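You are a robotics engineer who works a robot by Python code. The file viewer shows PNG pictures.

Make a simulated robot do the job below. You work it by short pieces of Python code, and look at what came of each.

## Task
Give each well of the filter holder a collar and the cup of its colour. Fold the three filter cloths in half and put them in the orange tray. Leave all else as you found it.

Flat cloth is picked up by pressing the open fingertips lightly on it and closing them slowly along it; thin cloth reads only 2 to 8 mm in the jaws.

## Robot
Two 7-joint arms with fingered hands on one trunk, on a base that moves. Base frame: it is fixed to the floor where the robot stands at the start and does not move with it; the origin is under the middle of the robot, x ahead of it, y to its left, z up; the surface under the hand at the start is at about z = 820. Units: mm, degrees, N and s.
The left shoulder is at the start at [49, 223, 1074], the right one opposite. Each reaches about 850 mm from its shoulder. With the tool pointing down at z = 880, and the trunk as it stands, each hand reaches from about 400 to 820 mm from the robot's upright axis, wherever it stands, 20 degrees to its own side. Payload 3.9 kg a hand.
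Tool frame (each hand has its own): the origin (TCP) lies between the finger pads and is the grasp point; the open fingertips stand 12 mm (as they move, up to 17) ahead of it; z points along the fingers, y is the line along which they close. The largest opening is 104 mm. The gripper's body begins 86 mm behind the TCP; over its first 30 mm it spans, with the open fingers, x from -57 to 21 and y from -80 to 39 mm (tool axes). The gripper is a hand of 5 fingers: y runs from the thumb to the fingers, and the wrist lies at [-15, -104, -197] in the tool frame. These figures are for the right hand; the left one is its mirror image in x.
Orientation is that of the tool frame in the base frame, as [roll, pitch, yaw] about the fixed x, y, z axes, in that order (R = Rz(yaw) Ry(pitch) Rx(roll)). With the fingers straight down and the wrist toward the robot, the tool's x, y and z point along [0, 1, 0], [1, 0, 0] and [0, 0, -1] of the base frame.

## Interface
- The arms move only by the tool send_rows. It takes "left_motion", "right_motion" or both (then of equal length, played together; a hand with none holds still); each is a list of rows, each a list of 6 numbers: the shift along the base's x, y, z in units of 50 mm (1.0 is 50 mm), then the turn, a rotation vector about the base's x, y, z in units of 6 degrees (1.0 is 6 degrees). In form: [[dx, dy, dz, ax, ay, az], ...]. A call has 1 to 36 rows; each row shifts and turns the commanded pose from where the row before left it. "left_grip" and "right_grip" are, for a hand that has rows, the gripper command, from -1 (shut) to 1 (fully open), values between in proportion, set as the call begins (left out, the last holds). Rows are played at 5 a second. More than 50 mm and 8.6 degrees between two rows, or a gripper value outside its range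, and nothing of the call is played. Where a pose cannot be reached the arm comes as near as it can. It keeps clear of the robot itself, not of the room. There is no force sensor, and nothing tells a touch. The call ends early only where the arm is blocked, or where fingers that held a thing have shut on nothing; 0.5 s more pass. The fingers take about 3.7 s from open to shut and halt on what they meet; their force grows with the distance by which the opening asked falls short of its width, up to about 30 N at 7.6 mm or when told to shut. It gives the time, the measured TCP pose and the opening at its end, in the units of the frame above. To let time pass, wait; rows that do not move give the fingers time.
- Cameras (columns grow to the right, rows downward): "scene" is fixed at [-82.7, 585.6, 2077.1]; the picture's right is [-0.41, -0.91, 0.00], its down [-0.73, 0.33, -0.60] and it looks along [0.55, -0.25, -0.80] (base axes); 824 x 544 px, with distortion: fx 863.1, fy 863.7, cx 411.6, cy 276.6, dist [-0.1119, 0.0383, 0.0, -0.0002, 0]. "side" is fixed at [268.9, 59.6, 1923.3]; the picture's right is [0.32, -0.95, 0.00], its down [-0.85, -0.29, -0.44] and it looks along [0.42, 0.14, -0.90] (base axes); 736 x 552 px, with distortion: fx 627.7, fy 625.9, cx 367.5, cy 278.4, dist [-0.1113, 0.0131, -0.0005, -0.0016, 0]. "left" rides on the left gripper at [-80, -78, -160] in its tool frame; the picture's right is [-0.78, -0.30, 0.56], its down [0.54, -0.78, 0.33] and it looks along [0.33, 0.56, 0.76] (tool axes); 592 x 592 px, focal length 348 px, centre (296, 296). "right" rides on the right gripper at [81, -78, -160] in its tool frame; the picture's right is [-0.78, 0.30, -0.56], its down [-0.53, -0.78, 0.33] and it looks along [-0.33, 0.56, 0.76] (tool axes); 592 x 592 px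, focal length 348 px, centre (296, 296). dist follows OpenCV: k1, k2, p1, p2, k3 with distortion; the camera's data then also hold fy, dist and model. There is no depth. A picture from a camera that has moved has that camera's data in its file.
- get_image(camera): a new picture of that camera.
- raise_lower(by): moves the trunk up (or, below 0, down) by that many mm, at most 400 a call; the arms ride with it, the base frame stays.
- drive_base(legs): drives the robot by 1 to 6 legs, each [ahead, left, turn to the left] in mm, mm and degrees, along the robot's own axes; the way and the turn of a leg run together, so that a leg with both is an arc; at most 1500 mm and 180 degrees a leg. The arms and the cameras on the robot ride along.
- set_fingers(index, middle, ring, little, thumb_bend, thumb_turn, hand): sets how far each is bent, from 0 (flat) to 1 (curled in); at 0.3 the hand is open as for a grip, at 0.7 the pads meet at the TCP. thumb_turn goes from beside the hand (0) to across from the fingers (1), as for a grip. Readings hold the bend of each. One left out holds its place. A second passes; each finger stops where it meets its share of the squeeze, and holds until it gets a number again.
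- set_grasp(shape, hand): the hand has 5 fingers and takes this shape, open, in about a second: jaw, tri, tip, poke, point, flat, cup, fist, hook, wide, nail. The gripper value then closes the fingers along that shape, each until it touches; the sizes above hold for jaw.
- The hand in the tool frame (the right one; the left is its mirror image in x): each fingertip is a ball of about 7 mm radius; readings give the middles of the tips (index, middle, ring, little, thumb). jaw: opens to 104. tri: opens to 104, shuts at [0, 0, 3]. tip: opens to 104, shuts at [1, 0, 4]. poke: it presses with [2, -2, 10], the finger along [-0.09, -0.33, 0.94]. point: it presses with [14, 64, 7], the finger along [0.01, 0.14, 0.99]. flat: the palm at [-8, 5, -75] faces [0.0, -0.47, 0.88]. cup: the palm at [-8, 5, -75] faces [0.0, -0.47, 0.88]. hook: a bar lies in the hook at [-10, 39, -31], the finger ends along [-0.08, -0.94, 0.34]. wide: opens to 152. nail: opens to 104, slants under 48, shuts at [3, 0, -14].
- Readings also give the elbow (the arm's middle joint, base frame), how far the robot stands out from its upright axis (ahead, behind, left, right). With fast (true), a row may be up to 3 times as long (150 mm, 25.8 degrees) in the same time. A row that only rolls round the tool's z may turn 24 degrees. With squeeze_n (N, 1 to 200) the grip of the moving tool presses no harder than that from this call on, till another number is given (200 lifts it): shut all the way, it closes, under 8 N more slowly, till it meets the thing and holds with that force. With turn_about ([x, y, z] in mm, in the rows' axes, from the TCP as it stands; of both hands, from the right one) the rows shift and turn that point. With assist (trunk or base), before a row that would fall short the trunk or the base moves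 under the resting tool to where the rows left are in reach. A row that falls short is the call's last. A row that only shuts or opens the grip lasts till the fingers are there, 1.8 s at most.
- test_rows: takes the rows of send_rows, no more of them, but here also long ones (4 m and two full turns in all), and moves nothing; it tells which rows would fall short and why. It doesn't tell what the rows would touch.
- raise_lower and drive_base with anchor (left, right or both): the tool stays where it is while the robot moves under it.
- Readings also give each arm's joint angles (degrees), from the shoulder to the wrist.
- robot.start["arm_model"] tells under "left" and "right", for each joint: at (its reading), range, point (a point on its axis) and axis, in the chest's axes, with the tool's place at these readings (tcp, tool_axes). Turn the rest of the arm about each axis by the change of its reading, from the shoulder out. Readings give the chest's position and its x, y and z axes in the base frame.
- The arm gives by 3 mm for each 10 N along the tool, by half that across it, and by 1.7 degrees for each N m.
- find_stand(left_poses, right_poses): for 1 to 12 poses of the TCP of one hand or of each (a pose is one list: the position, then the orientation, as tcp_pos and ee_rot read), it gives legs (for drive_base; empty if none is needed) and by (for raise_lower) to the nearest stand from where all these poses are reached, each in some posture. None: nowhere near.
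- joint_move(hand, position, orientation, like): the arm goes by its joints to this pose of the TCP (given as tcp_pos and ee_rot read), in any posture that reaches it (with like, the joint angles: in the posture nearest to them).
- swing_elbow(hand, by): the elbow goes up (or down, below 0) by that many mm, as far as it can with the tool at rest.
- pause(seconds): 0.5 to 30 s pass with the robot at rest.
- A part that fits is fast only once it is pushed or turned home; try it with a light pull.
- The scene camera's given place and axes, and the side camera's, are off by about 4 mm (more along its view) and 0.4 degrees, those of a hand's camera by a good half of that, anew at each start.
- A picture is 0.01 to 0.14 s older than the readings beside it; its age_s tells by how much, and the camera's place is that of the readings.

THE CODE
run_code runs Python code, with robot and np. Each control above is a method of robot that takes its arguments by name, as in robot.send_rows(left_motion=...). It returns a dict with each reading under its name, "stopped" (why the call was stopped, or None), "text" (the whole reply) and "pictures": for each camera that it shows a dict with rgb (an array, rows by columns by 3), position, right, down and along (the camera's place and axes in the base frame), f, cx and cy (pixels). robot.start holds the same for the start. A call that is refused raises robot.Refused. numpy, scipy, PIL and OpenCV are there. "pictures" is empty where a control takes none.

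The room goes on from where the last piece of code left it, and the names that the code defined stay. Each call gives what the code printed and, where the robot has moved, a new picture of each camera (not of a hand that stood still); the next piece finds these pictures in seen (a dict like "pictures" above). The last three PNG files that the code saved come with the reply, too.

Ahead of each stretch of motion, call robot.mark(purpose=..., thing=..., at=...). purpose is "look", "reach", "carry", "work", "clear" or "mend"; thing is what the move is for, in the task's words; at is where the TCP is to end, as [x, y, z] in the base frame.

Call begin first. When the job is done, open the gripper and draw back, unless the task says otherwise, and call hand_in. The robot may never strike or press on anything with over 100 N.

Request:
begin()

```text
The code runs in /workdir/runs/start0.
time: 0.0
left_tcp_pos: [406.4, 475.2, 1011.2]
left_ee_rot: [-179.9, 0.1, 90.0]
left_finger_gap: 103.6
left_shape: jaw
left_bend: [0.3, 0.3, 0.3, 0.3, 0.3, 0.97]
left_fingertips: [[-5.9, 59.0, 3.8], [11.7, 59.1, 3.7], [28.3, 59.7, 0.5], [43.0, 56.9, -19.1], [-0.7, -60.0, 2.2]]
left_joint angles: [27.7, 71.4, 23.8, 111.1, 75.2, -101.5, 13.0]
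left_elbow: [99.0, 536.0, 989.0]
right_tcp_pos: [473.6, 65.8, 1064.8]
right_ee_rot: [179.9, 0.0, 90.0]
right_finger_gap: 103.7
right_shape: jaw
right_bend: [0.3, 0.3, 0.3, 0.3, 0.3, 0.97]
right_fingertips: [[5.7, 58.1, 2.3], [-11.0, 59.0, 3.9], [-28.1, 59.0, 0.1], [-42.3, 57.4, -19.2], [-0.4, -58.9, 2.9]]
right_joint angles: [121.9, 8.1, -82.5, 94.1, 77.5, -96.3, 84.6]
right_elbow: [347.0, -250.0, 1210.0]
trunk travel left (down, up): [-196.0, 195.0]
robot x, y, heading: [-1.9, -0.8, -0.1]
stands out: [550.0, 420.0, 610.0, 300.0]
chest position: [10.8, 2.5, 1079.2]
chest axes: [[0.9905, -0.0003, -0.1376], [0.0, 1.0, -0.0023], [0.1376, 0.0023, 0.9905]]
at 0 s; pictures: scene, right, left, side
```

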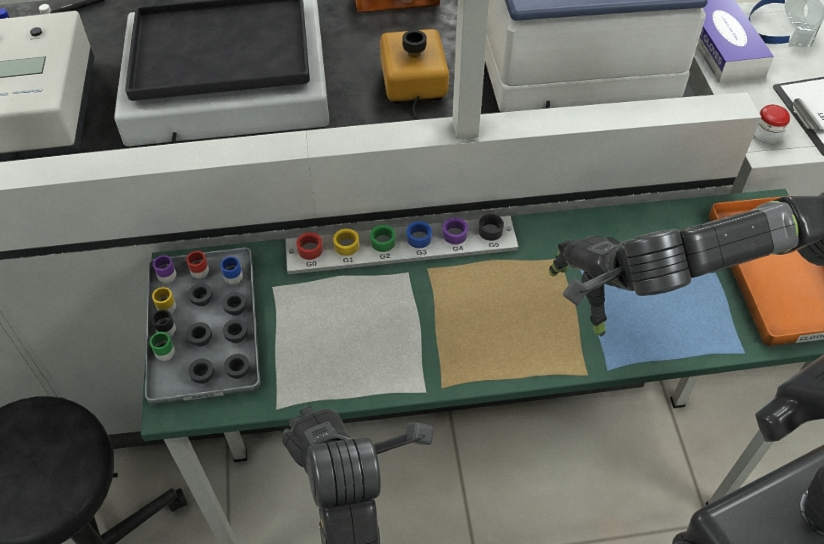

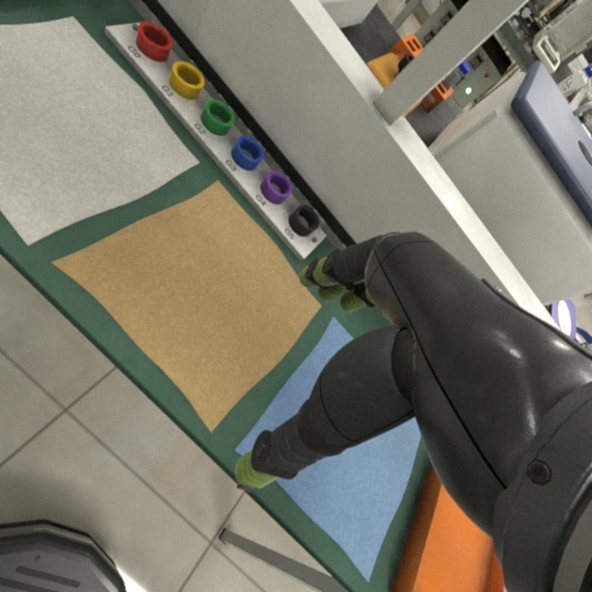

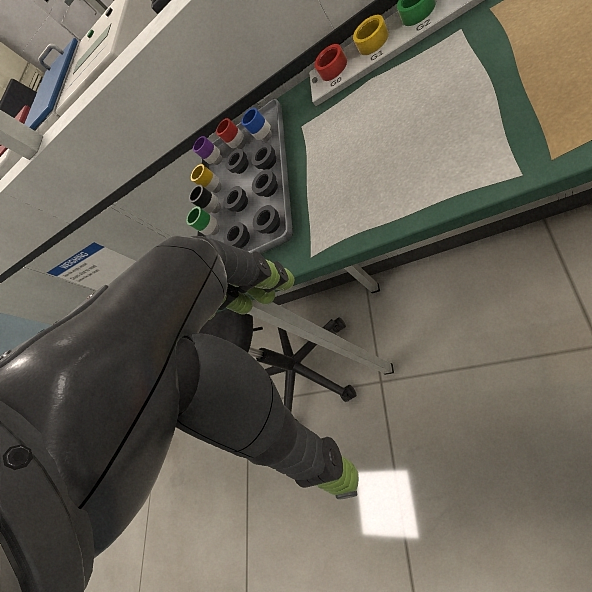

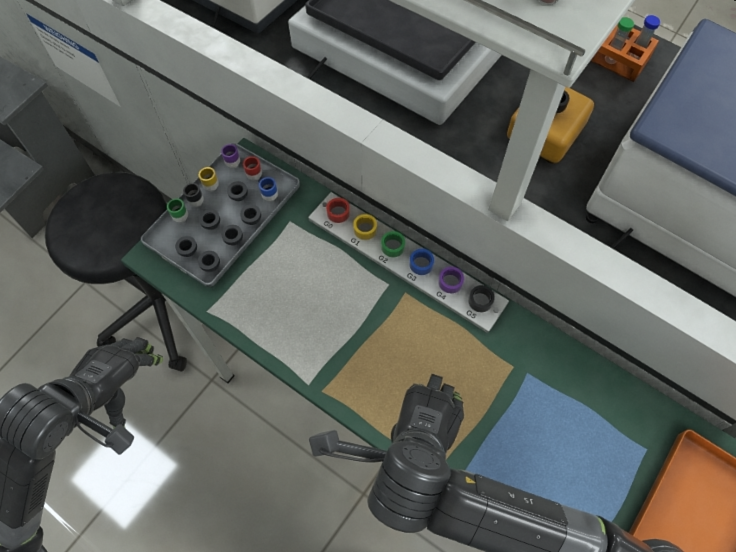

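```python
import numpy as np, cv2, os
from PIL import Image
print(robot.start.keys())
P=robot.start['pictures']
for k,v in P.items():
    print(k,{a:(b if a!='rgb' else b.shape) for a,b in v.items()})
print(robot.start['arm_model'])
def crop(pic,box,s,name):
    im=Image.fromarray(pic['rgb'] if isinstance(pic,dict) else pic).crop(box)
    im=im.resize((int(im.width*s),int(im.height*s)),Image.BICUBIC); im.save(name)
crop(P['scene'],(135,235,285,415),6,'a.png')
crop(P['side'],(130,125,310,295),6,'b.png')
crop(P['left'],(170,85,330,265),6,'c.png')
```

```text
dict_keys(['stopped', 'text', 'time', 'left_tcp_pos', 'left_ee_rot', 'left_finger_gap', 'left_shape', 'left_bend', 'left_fingertips', 'left_joint angles', 'left_elbow', 'right_tcp_pos', 'right_ee_rot', 'right_finger_gap', 'right_shape', 'right_bend', 'right_fingertips', 'right_joint angles', 'right_elbow', 'trunk travel left (down, up)', 'robot x, y, heading', 'stands out', 'chest position', 'chest axes', 'pictures', 'arm_model'])
scene {'position': array([ -82.7,  585.6, 2077.1]), 'right': array([-0.4138, -0.9104,  0.    ]), 'down': array([-0.7275,  0.3307, -0.6011]), 'along': array([ 0.5472, -0.2487, -0.7992]), 'f': 863.1, 'cx': 411.6, 'cy': 276.6, 'fy': 863.7, 'dist': array([-0.1119,  0.0383,  0.    , -0.0002,  0.    ]), 'model': 'radial', 'age_s': 0.062, 'rgb': (544, 824, 3)}
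right {'position': array([ 395.3,  146.3, 1224.7]), 'right': array([ 0.2962, -0.7752,  0.5578]), 'down': array([-0.7761, -0.5358, -0.3325]), 'along': array([ 0.5567, -0.3345, -0.7604]), 'f': 347.5, 'cx': 296.0, 'cy': 296.0, 'age_s': 0.029, 'rgb': (592, 592, 3)}
left {'position': array([ 328.8,  395.4, 1170.4]), 'right': array([-0.2961, -0.7776, -0.5547]), 'down': array([-0.7776,  0.5335, -0.3327]), 'along': array([ 0.5547,  0.3328, -0.7627]), 'f': 347.5, 'cx': 296.0, 'cy': 296.0, 'age_s': 0.028, 'rgb': (592, 592, 3)}
side {'position': array([ 268.9,   59.6, 1923.3]), 'right': array([ 0.3192, -0.9477,  0.    ]), 'down': array([-0.8492, -0.286 , -0.4438]), 'along': array([ 0.4206,  0.1417, -0.8961]), 'f': 627.7, 'cx': 367.5, 'cy': 278.4, 'fy': 625.9, 'dist': array([-0.1113,  0.0131, -0.0005, -0.0016,  0.    ]), 'model': 'radial', 'age_s': 0.078, 'rgb': (552, 736, 3)}
{'left': {'at': [27.68, 71.39, 23.84, 111.13, 75.21, -101.5, 13.01], 'range': [[-66.0, 170.0], [-23.0, 147.0], [-147.0, 147.0], [2.0, 144.0], [-164.0, 164.0], [-115.0, 115.0], [-172.0, 172.0]], 'point': [[38.6, 151.1, 0.8], [38.6, 220.6, 1.0], [53.2, 313.8, -26.6], [99.8, 533.8, -75.5], [158.9, 530.8, 3.6], [269.0, 485.0, 171.1], [307.8, 485.1, 132.2]], 'axis': [[0.0003, -1.0, -0.0023], [0.8851, -0.0008, 0.4655], [-0.1483, -0.9484, 0.2803], [0.7613, -0.2904, -0.5797], [-0.5353, 0.2229, -0.8147], [-0.1594, -0.9739, -0.1618], [-0.7061, -0.0021, 0.7081]], 'slides': [False, False, False, False, False, False, False], 'tcp': [399.6, 470.5, -9.9], 'tool_axes': [[0.0, 1.0, 0.0029], [0.9905, -0.0004, 0.1377], [0.1377, 0.0029, -0.9905]]}, 'right': {'at': [121.95, 8.13, -82.48, 94.15, 77.49, -96.34, 84.55], 'range': [[-66.0, 170.0], [-23.0, 147.0], [-147.0, 147.0], [2.0, 144.0], [-164.0, 164.0], [-115.0, 115.0], [-172.0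, 172.0]], 'point': [[38.7, -156.0, 0.1], [38.7, -225.5, 0.0], [121.3, -239.5, 51.5], [314.7, -252.5, 175.5], [330.4, -158.3, 200.7], [328.0, 45.0, 231.4], [366.9, 45.2, 192.5]], 'axis': [[0.0003, -1.0, -0.0023], [0.5301, 0.0021, -0.8479], [0.8395, -0.1423, 0.5245], [-0.5412, -0.1316, 0.8305], [-0.0117, 0.9888, 0.1491], [0.7036, -0.0978, 0.7038], [0.7074, 0.0032, -0.7068]], 'slides': [False, False, False, False, False, False, False], 'tcp': [459.0, 60.8, 50.7], 'tool_axes': [[-0.0002, 1.0, 0.0043], [0.9902, -0.0004, 0.1396], [0.1396, 0.0042, -0.9902]]}}
at 0 s; pictures: a.png, b.png, c.png
```

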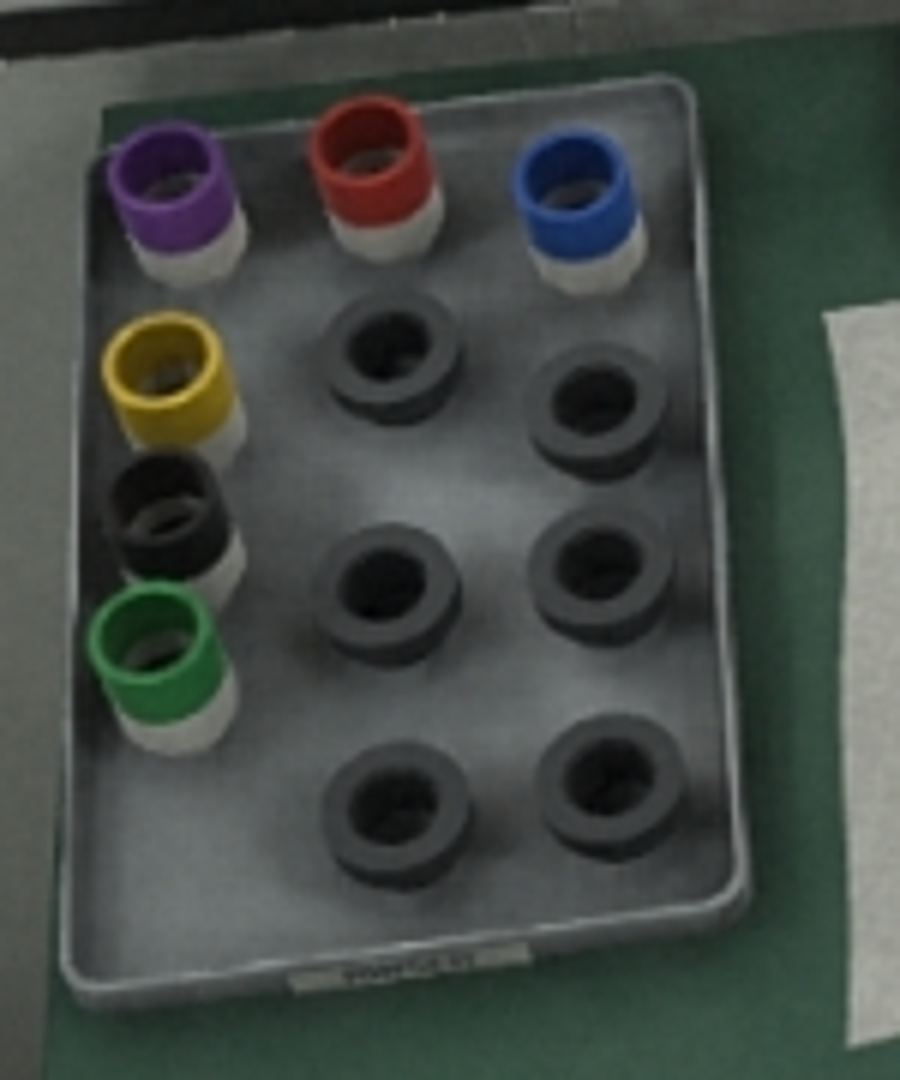

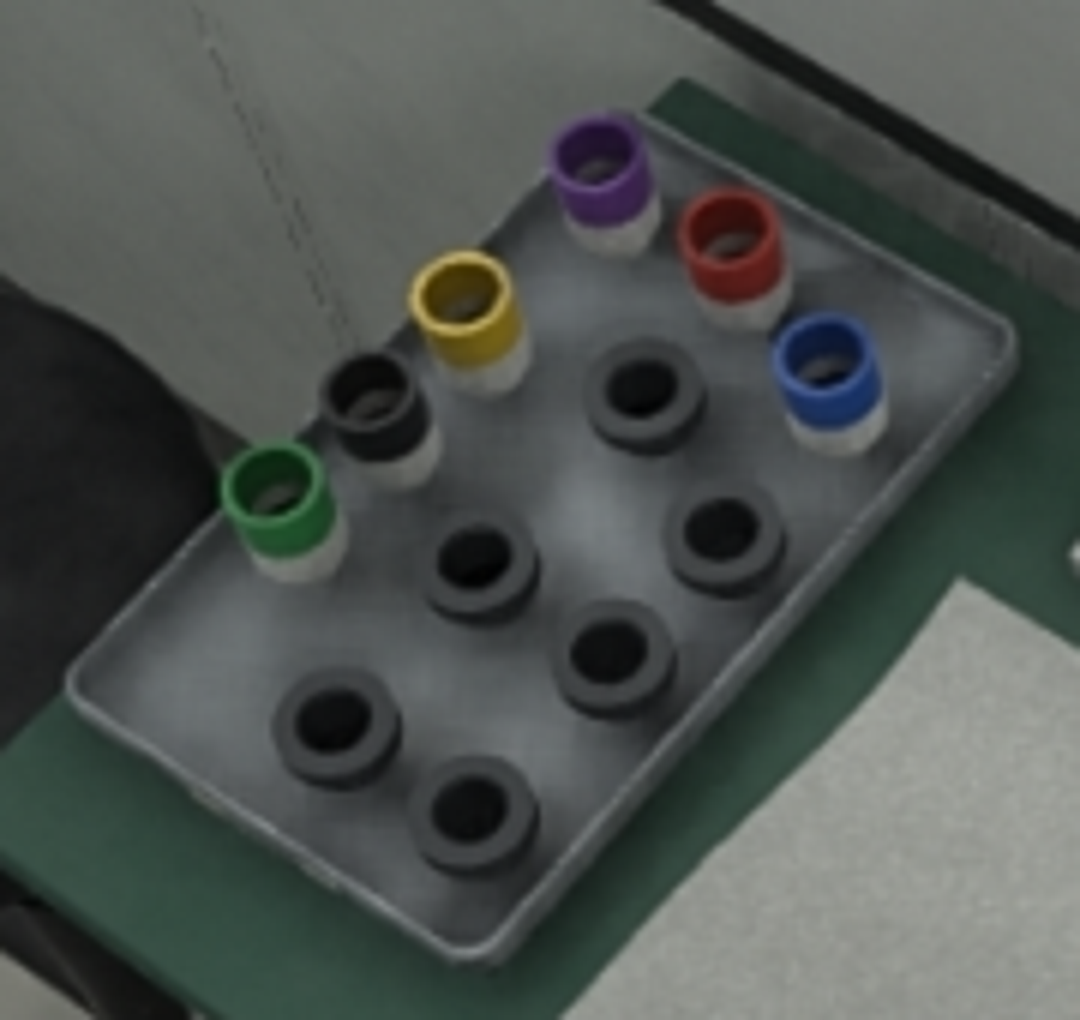

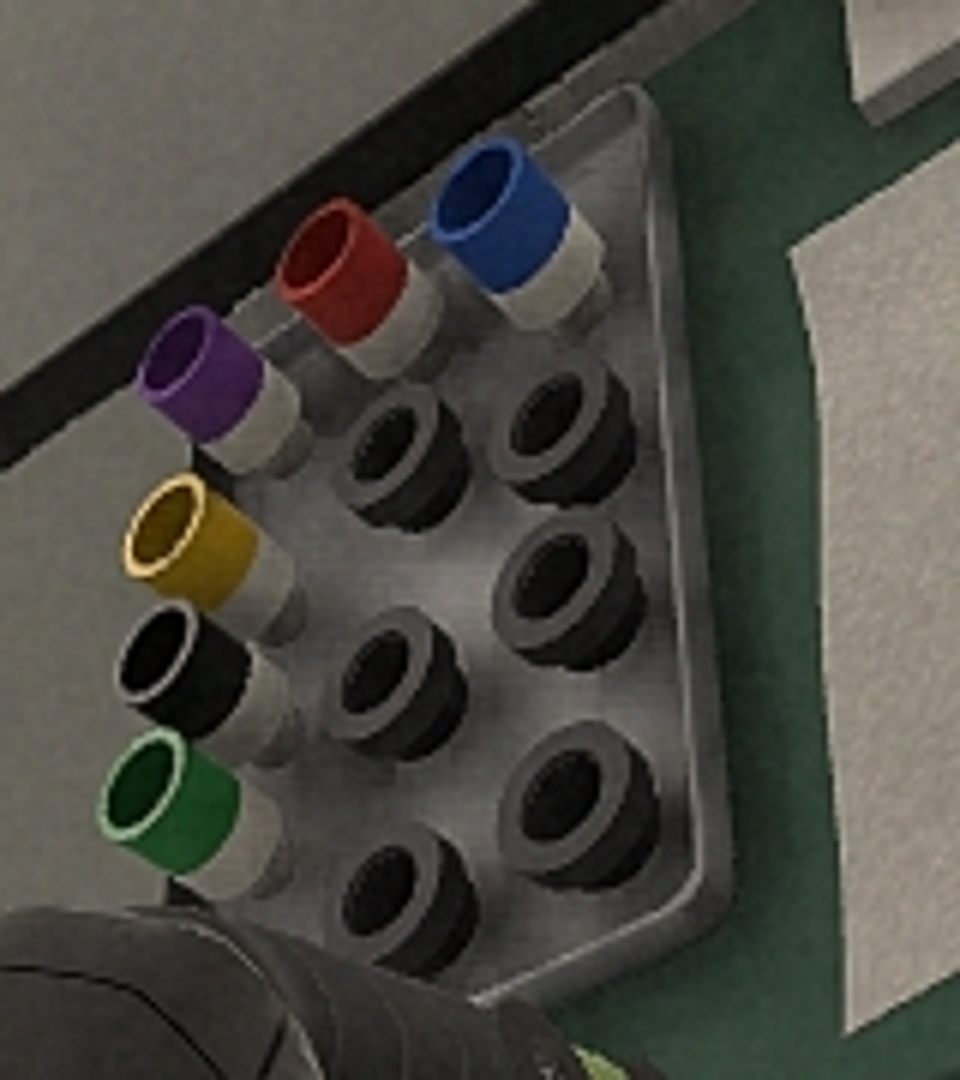

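```python
crop(P['scene'],(280,200,530,285),5,'a.png')
crop(P['side'],(300,185,520,340),5,'b.png')
crop(P['left'],(295,0,495,115),6,'c.png')
```

```text
at 0 s; pictures: a.png, b.png, c.png
```

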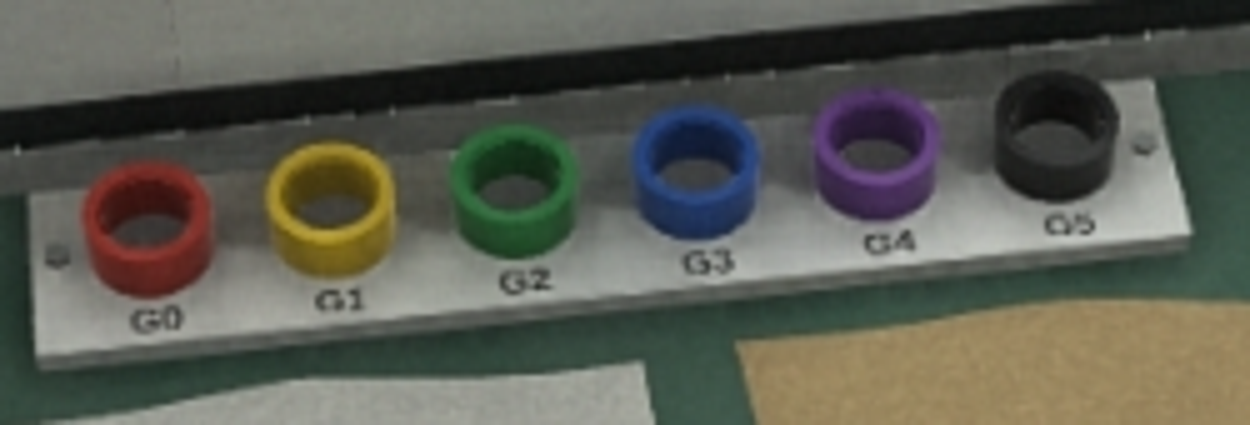

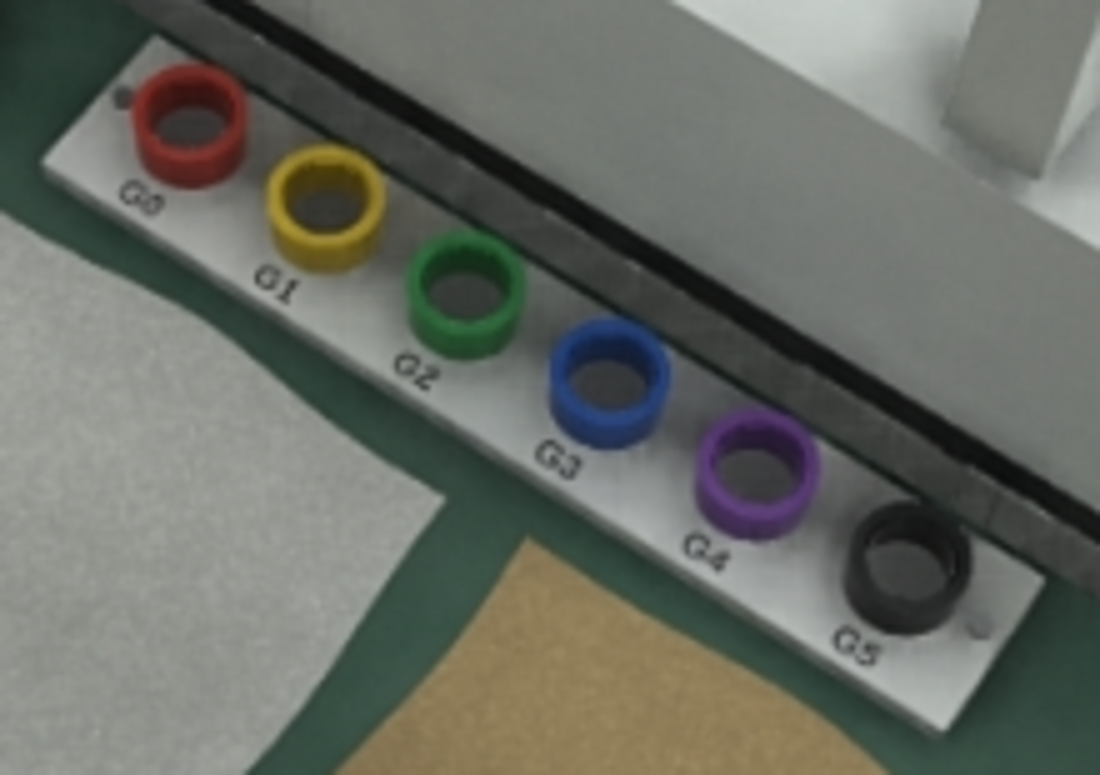

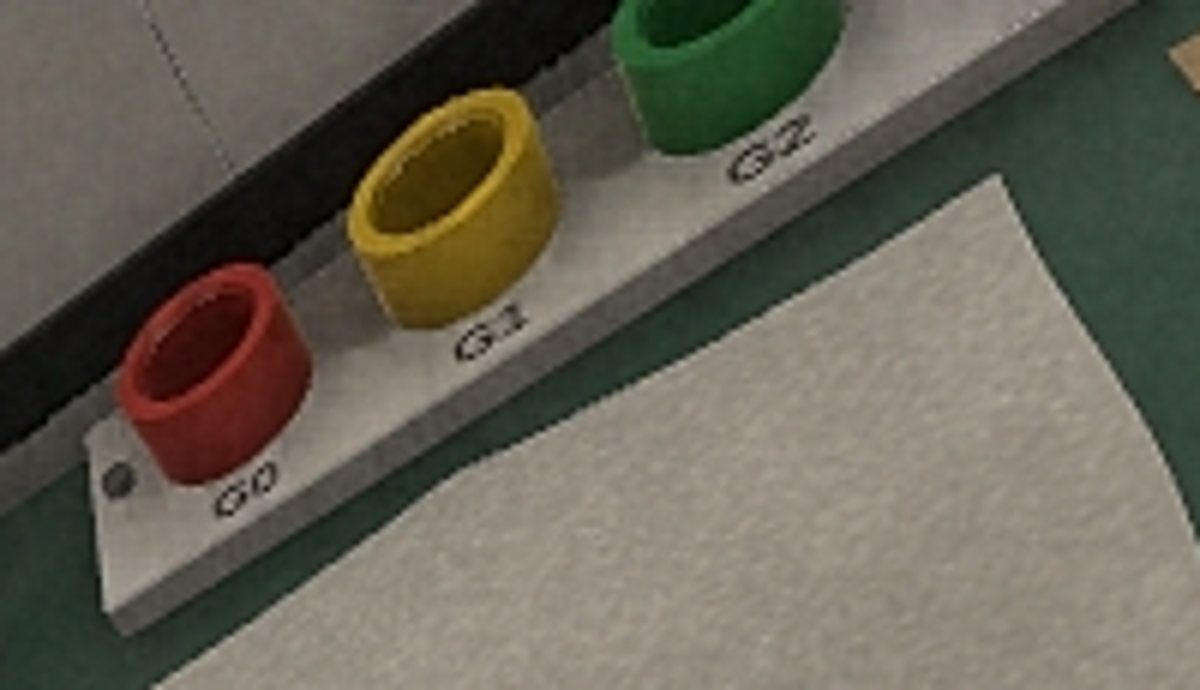

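```python
crop(P['right'],(95,10,345,270),4.5,'a.png')
crop(P['scene'],(560,170,824,400),4,'b.png')
crop(P['side'],(436,332,736,552),4,'c.png')
```

```text
at 0 s; pictures: a.png, b.png, c.png
```

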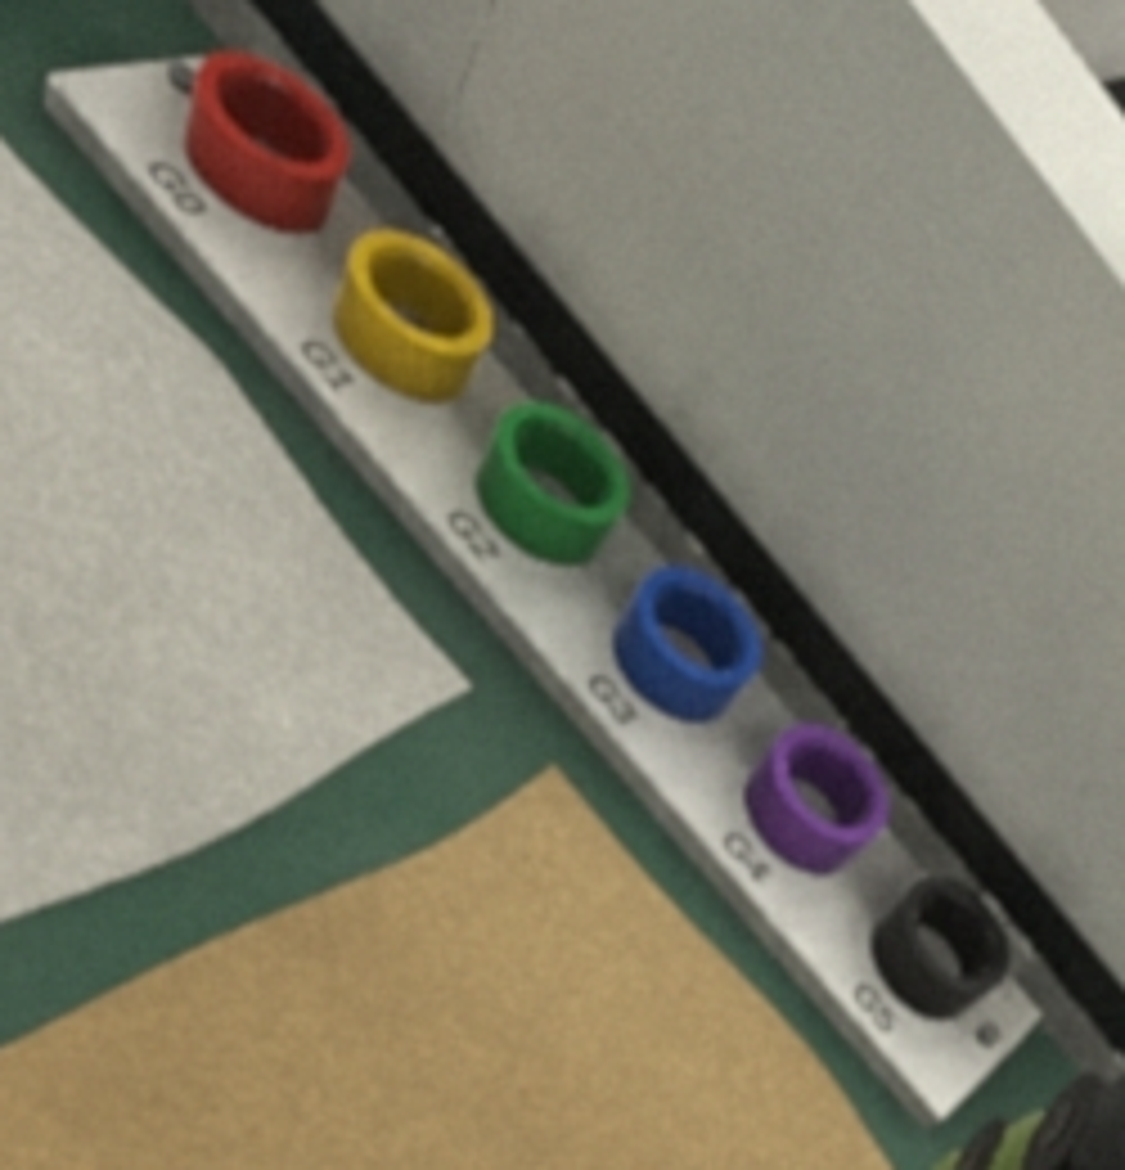

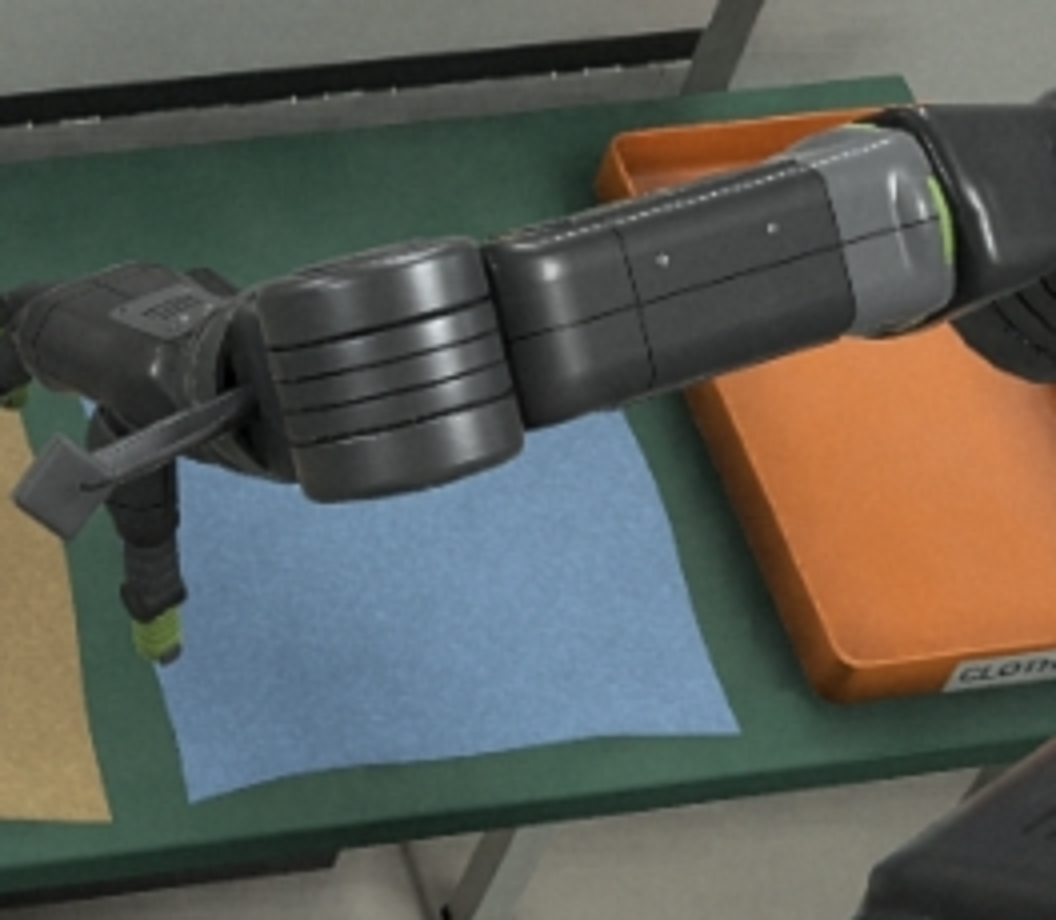

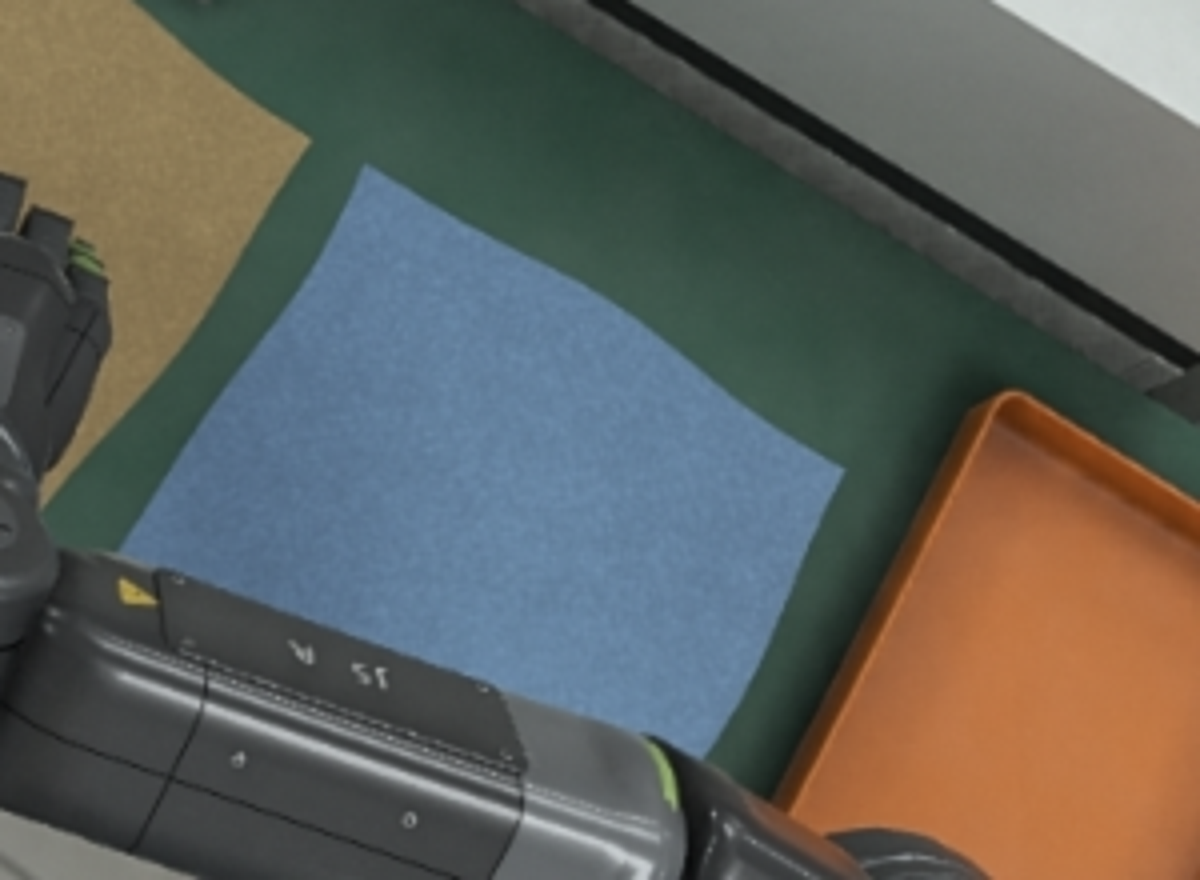

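```python
from scipy.spatial.transform import Rotation as Rot
from scipy.optimize import least_squares
np.set_printoptions(precision=1,suppress=True,linewidth=160)
def camR(c):
    M=np.array([c['right'],c['down'],c['along']],float)
    u,s,vt=np.linalg.svd(M); return u@vt
def camK(c): return np.array([[c['f'],0,c['cx']],[0,c.get('fy',c['f']),c['cy']],[0,0,1.]])
def proj(c,X):
    X=np.atleast_2d(np.array(X,float))
    q=(X-c['position'])@camR(c).T
    x=q[:,0]/q[:,2]; y=q[:,1]/q[:,2]
    d=c.get('dist')
    if d is not None:
        r2=x*x+y*y; k=1+d[0]*r2+d[1]*r2*r2+d[4]*r2**3
        x,y=x*k+2*d[2]*x*y+d[3]*(r2+2*x*x), y*k+d[2]*(r2+2*y*y)+2*d[3]*x*y
    return np.stack([c['f']*x+c['cx'],c.get('fy',c['f'])*y+c['cy']],1)
def ray(c,uv):
    uv=np.array(uv,float).reshape(-1,1,2)
    d=c.get('dist'); d=np.zeros(5) if d is None else np.array(d,float)
    p=cv2.undistortPointsIter(uv,camK(c),d,None,None,(3,50,1e-10)).reshape(-1,2)
    v=np.c_[p,np.ones(len(p))]@camR(c)
    return v/np.linalg.norm(v,axis=1,keepdims=True)
def onz(c,uv,z):
    v=ray(c,uv); t=(z-c['position'][2])/v[:,2]
    r=c['position']+v*t[:,None]
    return r[0] if len(r)==1 else r
def tri(obs):
    A=np.zeros((3,3));b=np.zeros(3)
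    for c,uv in obs:
        v=ray(c,uv)[0]; M=np.eye(3)-np.outer(v,v); A+=M;b+=M@c['position']
    X=np.linalg.solve(A,b)
    X=least_squares(lambda X:np.concatenate([proj(c,X)[0]-uv for c,uv in obs]),X).x
    return X,np.array([proj(c,X)[0]-uv for c,uv in obs]).ravel()
def cp(box,s,u,v): return np.array([box[0]+(u+0.5)/s-0.5, box[1]+(v+0.5)/s-0.5])
S,D,L,Rr=P['scene'],P['side'],P['left'],P['right']
feat={
'Wfr':[(S,cp((280,200),5,642,363)),(D,cp((300,185),5,446,498)),(L,cp((295,0),6,1000,174)),(Rr,cp((95,10),4.5,473,687))],
'Tfl':[(S,cp((280,200),5,737,342)),(D,cp((300,185),5,527,537)),(L,cp((295,0),6,1169,51)),(Rr,cp((95,10),4.5,553,764))],
'Wfl':[(S,cp((135,235),6,824,311)),(D,cp((130,125),6,960,577)),(L,cp((170,85),6,790,249))],
'Wnl':[(S,cp((135,235),6,848,1047)),(D,(207,312)),(L,cp((170,85),6,846,1035))],
'hold_nl':[(S,cp((280,200),5,38,356)),(D,cp((300,185),5,42,163)),(L,cp((295,0),6,107,611)),(Rr,cp((95,10),4.5,48,76))],
'hold_nr':[(S,cp((280,200),5,1191,233)),(D,cp((300,185),5,943,730)),(Rr,cp((95,10),4.5,938,1117))],
'hold_fr':[(S,cp((280,200),5,1153,80)),(D,cp((300,185),5,1045,578)),(Rr,cp((95,10),4.5,1040,1015))],
'w0':[(S,cp((280,200),5,148,210)),(D,cp((300,185),5,190,112)),(L,cp((295,0),6,197,340)),(Rr,cp((95,10),4.5,272,113))],
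'w1':[(S,cp((280,200),5,330,193)),(D,cp((300,185),5,326,193)),(L,cp((295,0),6,440,172)),(Rr,cp((95,10),4.5,420,290))],
'w2':[(S,cp((280,200),5,514,174)),(D,cp((300,185),5,466,280)),(Rr,cp((95,10),4.5,562,463))],
'w3':[(S,cp((280,200),5,696,155)),(D,cp((300,185),5,610,370)),(Rr,cp((95,10),4.5,699,626))],
'w4':[(S,cp((280,200),5,877,137)),(D,cp((300,185),5,758,461)),(Rr,cp((95,10),4.5,830,782))],
'w5':[(S,cp((280,200),5,1057,118)),(D,cp((300,185),5,910,555)),(Rr,cp((95,10),4.5,957,931))],
}
a=[('purple',(167,167),(600,157),(178,361)),('red',(368,140),(730,231),(319,252)),('blue',(573,173),(825,356),(479,191)),('yellow',(163,358),(462,294),(164,527)),('black',(163,495),(370,393),(158,654)),('green',(153,628),(274,485),(143,785)),
('c0',(391,347),(643,388),(386,443)),('c1',(594,402),(723,530),(549,419)),('c2',(385,584),(477,560),(377,672)),('c3',(600,564),(610,652),(553,579)),('c4',(394,805),(334,719),(381,891)),('c5',(609,777),(471,809),(561,797))]
for n,s_,d_,l_ in a: feat[n]=[(S,cp((135,235),6,*s_)),(D,cp((130,125),6,*d_)),(L,cp((170,85),6,*l_))]
X0={}
for n,o in feat.items():
    X,r=tri(o); X0[n]=X; print(n,X,r)
```

```text
Wfr [791.1 191.7 819. ] [ 2.  -0.9 -0.1 -1.3 -0.6  0.1 -1.3  0.7]
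Tfl [784.1 157.3 820.6] [ 1.6 -0.6 -0.5 -1.3 -0.4 -0.  -0.9  0.8]
Wfl [863.7 431.  819.3] [ 1.4 -0.8 -0.7 -1.  -0.   1. ]
Wnl [623.4 508.  817.8] [ 1.  -0.1 -1.1 -2.   0.8  0.6]
hold_nl [879.8 394.3 829.2] [ 1.6 -1.6 -0.1 -1.5  0.1  0.7 -1.3  0.5]
hold_nr [754.6 -15.4 827.5] [ 1.5 -0.1 -0.7 -1.7 -0.6  0.6]
hold_fr [826.7 -38.  829.3] [ 1.3 -0.5 -0.7 -1.2 -0.8  0.5]
w0 [906.5 339.  853.9] [ 1.6 -1.  -0.4 -1.1 -0.5  0.4 -0.8  0.6]
w1 [887.  274.4 853.5] [ 1.9 -1.3 -0.4 -0.7 -0.8  0.4 -0.8  0.6]
w2 [869.3 210.  850.5] [ 1.1 -0.9 -0.3 -1.1 -1.1  0.5]
w3 [848.8 144.8 851. ] [ 1.3 -0.7 -0.3 -1.2 -1.2  0.5]
w4 [828.5  80.  851.6] [ 1.4 -0.7 -0.5 -1.2 -1.1  0.4]
w5 [807.7  15.2 853.1] [ 1.5 -0.7 -0.7 -1.3 -1.   0.5]
purple [957.5 600.3 870.1] [ 1.1 -0.6 -1.1 -1.1  0.5  0.8]
red [940.8 541.9 872. ] [ 1.3 -0.7 -0.8 -1.   0.1  1. ]
blue [902.7 489.5 872. ] [ 1.3 -0.5 -0.5 -1.  -0.1  0.9]
yellow [887.4 619.2 872.2] [ 1.1 -0.6 -0.7 -1.1  0.2  1. ]
black [840.6 631.7 871.6] [ 1.  -0.5 -0.7 -1.1  0.3  0.9]
green [796.9 646.  872.1] [ 1.  -0.2 -0.6 -1.3  0.2  0.8]
c0 [886.5 555.9 844.4] [ 1.3 -1.2 -0.7 -0.8  0.1  1.4]
c1 [842.8 506.8 842.9] [ 1.2 -0.8 -0.8 -1.   0.2  1.1]
c2 [805.2 581.5 844.1] [ 1.2 -0.7 -0.7 -1.2  0.3  1.1]
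c3 [786.3 523.  843.7] [ 1.  -0.5 -0.6 -1.1  0.2  0.9]
c4 [733.6 600.3 843.2] [ 0.9 -0.6 -0.5 -1.1  0.3  1. ]
c5 [717.3 542.4 843.5] [ 0.9 -0.6 -0.8 -1.2  0.4  0.8]
at 0 s; pictures: none, as the robot has not moved
```

```python
def adj(c,p):
    c2=dict(c); R=Rot.from_rotvec(np.radians(p[3:6])).as_matrix()
    c2['position']=c['position']+p[:3]
    M=camR(c)@R.T
    c2['right'],c2['down'],c2['along']=M
    return c2
cams=[S,D,L,Rr]
names=list(feat)
def ci(c): return [i for i,k in enumerate(cams) if k is c][0]
sig=[(3,0.3),(3,0.3),(1.7,0.17),(1.7,0.17)]
def res(x):
    cs=[adj(c,x[6*i:6*i+6]) for i,c in enumerate(cams)]
    r=[]
    for i in range(4): r+=list(x[6*i:6*i+3]/sig[i][0])+list(x[6*i+3:6*i+6]/sig[i][1])
    for j,n in enumerate(names):
        X=x[24+3*j:27+3*j]
        for c,uv in feat[n]: r+=list((proj(cs[ci(c)],X)[0]-uv)/0.35)
    return np.array(r)
x=least_squares(res,np.r_[np.zeros(24),np.concatenate([X0[n] for n in names])],loss='soft_l1').x
np.set_printoptions(precision=2)
print(x[:24].reshape(4,6)); print(np.std(res(x)[24:])*0.35)
X1={n:x[24+3*j:27+3*j] for j,n in enumerate(names)}
for n in names: print(n,X1[n])
camfix={'scene':x[0:6],'side':x[6:12]}
S1,D1,L1,R1=[adj(c,x[6*i:6*i+6]) for i,c in enumerate(cams)]
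w=np.array([X1['w%d'%i] for i in range(6)]); d=w[0]-w[5]; print(np.degrees(np.arctan2(-d[0],d[1])),np.linalg.norm(d)/5)
```

```text
[[-1.26 -0.28  0.29 -0.01 -0.09 -0.18]
 [ 1.59  0.15 -0.2   0.11 -0.03 -0.07]
 [ 1.36 -0.3  -0.54 -0.04 -0.    0.08]
 [-1.54  0.34  0.51  0.02  0.05  0.  ]]
0.1778127730014067
Wfr [791.08 191.88 819.5 ]
Tfl [784.47 157.4  820.71]
Wfl [864.14 430.25 820.54]
Wnl [623.52 507.02 820.43]
hold_nl [879.07 394.04 830.44]
hold_nr [753.41 -15.4  829.16]
hold_fr [825.59 -38.16 830.86]
w0 [906.36 338.89 854.57]
w1 [887.1  274.43 853.91]
w2 [868.14 209.5  852.24]
w3 [847.83 144.44 852.59]
w4 [827.56  79.65 853.  ]
w5 [806.86  14.99 854.44]
purple [958.37 599.08 871.15]
red [941.67 540.87 872.86]
blue [903.54 488.59 872.76]
yellow [888.22 618.03 873.35]
black [841.38 630.54 872.79]
green [797.57 644.83 873.28]
c0 [887.3  554.79 845.66]
c1 [843.33 505.87 844.2 ]
c2 [805.74 580.3  845.59]
c3 [786.74 522.01 845.16]
c4 [734.08 599.11 844.9 ]
c5 [717.65 541.37 845.23]
-17.076971944876234 67.76940604130891
at 0 s; pictures: none, as the robot has not moved
```

```python
TH=np.radians(-17.0)
U=np.array([np.cos(TH),np.sin(TH),0]);V=np.array([-np.sin(TH),np.cos(TH),0]);Z=np.array([0,0,1.])
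RT=np.array([U,V,Z]).T
def B(t): return np.array(t,float)@RT.T   # bench -> base
def T(b): return np.array(b,float)@RT     # base -> bench
def fixed(name,pic): return adj(pic,camfix[name]) if name in camfix else pic
def ortho(c,ur,vr,z,s,name=None,grid=50):
    us=np.arange(ur[1],ur[0],-1/s); vs=np.arange(vr[1],vr[0],-1/s)
    uu,vv=np.meshgrid(us,vs,indexing='ij')
    X=B(np.c_[uu.ravel(),vv.ravel(),np.full(uu.size,z)])
    p=proj(c,X).reshape(uu.shape+(2,)).astype(np.float32)
    dep=((X-c['position'])@camR(c)[2]).reshape(uu.shape); p[dep<10]=-10
    im=cv2.remap(np.ascontiguousarray(c['rgb']),p[...,0],p[...,1],cv2.INTER_CUBIC)
    if grid:
        ov=im.copy()
        for u in range(int(np.ceil(ur[0]/grid)*grid),int(ur[1]),grid):
            y=int(round((ur[1]-u)*s)); cv2.line(ov,(0,y),(im.shape[1],y),(255,255,0),1)
        for v in range(int(np.ceil(vr[0]/grid)*grid),int(vr[1]),grid):
            x=int(round((vr[1]-v)*s)); cv2.line(ov,(x,0),(x,im.shape[0]),(255,255,0),1)
        im=cv2.addWeighted(im,0.75,ov,0.25,0)
        for u in range(int(np.ceil(ur[0]/grid)*grid),int(ur[1]),grid):
            y=int(round((ur[1]-u)*s)); cv2.putText(im,str(u),(2,y-2),0,0.4,(255,255,255),1,cv2.LINE_AA)
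        for v in range(int(np.ceil(vr[0]/grid)*grid),int(vr[1]),grid):
            x=int(round((vr[1]-v)*s)); cv2.putText(im,str(v),(x+2,12),0,0.4,(255,255,255),1,cv2.LINE_AA)
    if name: Image.fromarray(im).save(name)
    return im
np.set_printoptions(precision=1)
for n in names: print(n,T(X1[n]))
ortho(S1,(350,950),(-500,950),820,1.05,'a.png');ortho(D1,(350,950),(-500,950),820,1.05,'b.png');ortho(R1,(350,950),(-500,950),820,1.05,'c.png');
```

```text
Wfr [700.4 414.8 819.5]
Tfl [704.2 379.9 820.7]
Wfl [700.6 664.1 820.5]
Wnl [448.  667.2 820.4]
hold_nl [725.5 633.8 830.4]
hold_nr [725.  205.6 829.2]
hold_fr [800.7 204.9 830.9]
w0 [767.7 589.1 854.6]
w1 [768.1 521.8 853.9]
w2 [769.  454.2 852.2]
w3 [768.6 386.  852.6]
w4 [768.1 318.1 853. ]
w5 [767.2 250.2 854.4]
purple [741.3 853.1 871.1]
red [742.4 792.6 872.9]
blue [721.2 731.4 872.8]
yellow [668.7 850.7 873.3]
black [620.3 849.  872.8]
green [574.2 849.8 873.3]
c0 [686.3 790.  845.7]
c1 [658.6 730.3 844.2]
c2 [600.9 790.5 845.6]
c3 [599.7 729.2 845.2]
c4 [526.8 787.6 844.9]
c5 [528.  727.5 845.2]
at 0 s; pictures: a.png, b.png, c.png
```

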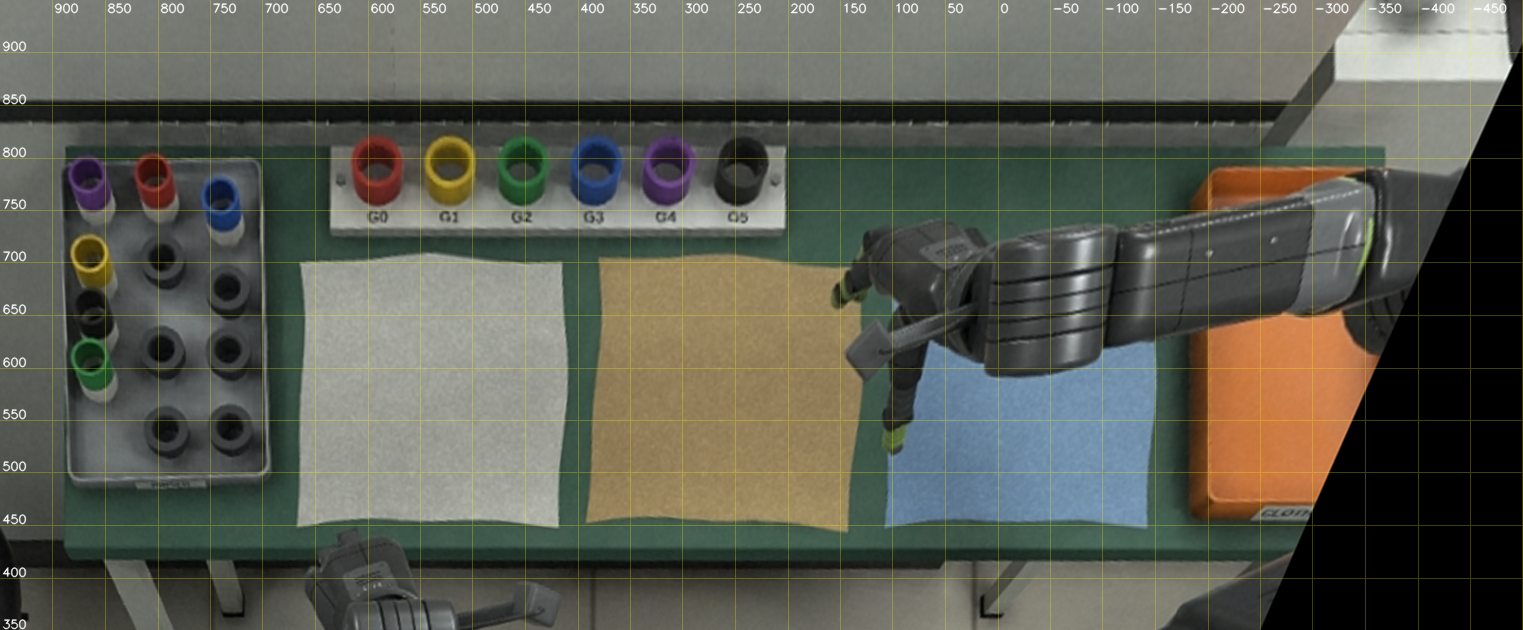

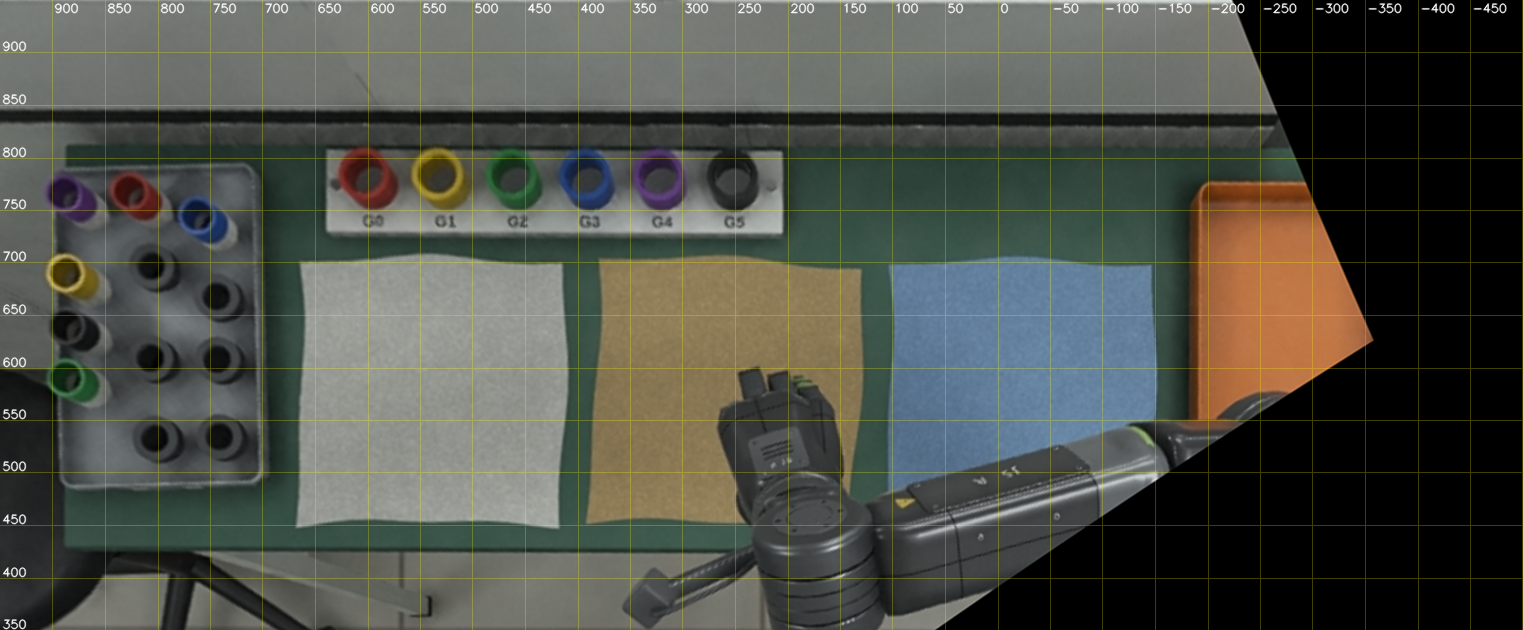

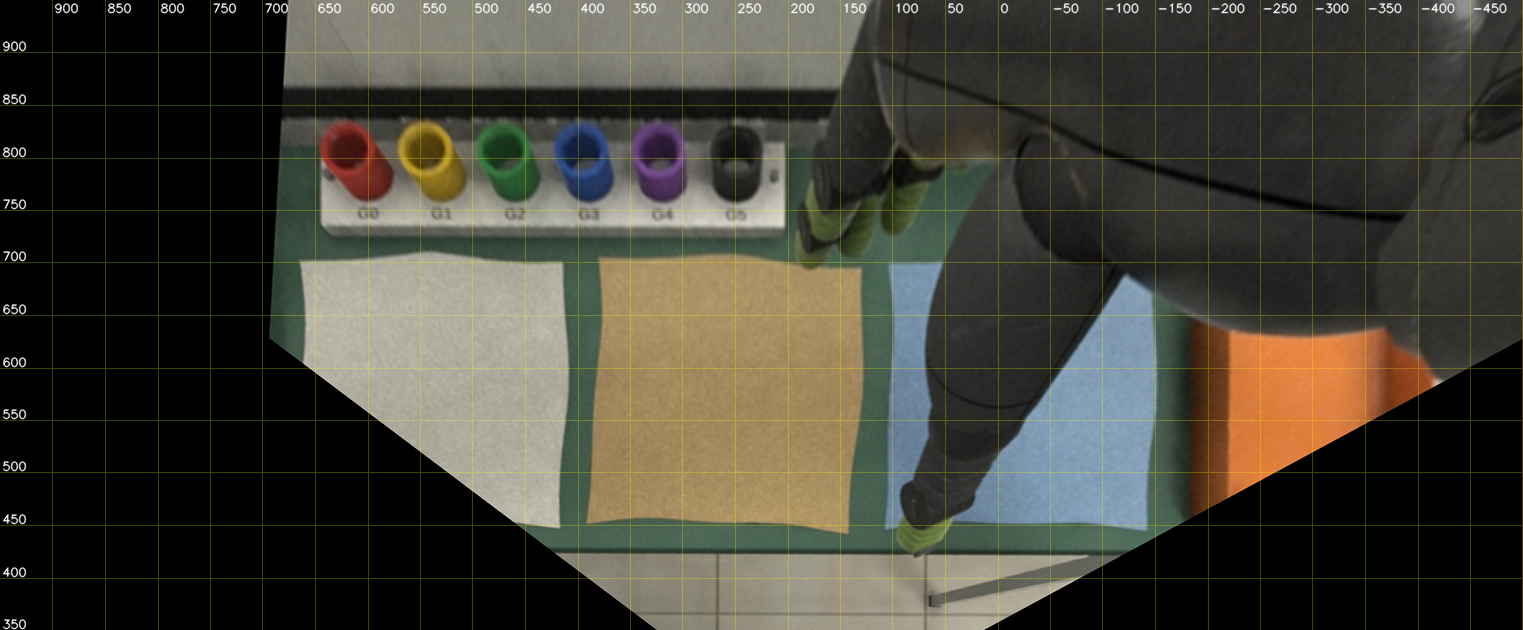

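```python
crop(S,(240,0,560,260),3.5,'a.png'); crop(D,(300,0,640,300),3.3,'b.png'); crop(Rr,(200,0,520,260),3.5,'c.png')
```

```text
at 0 s; pictures: a.png, b.png, c.png
```

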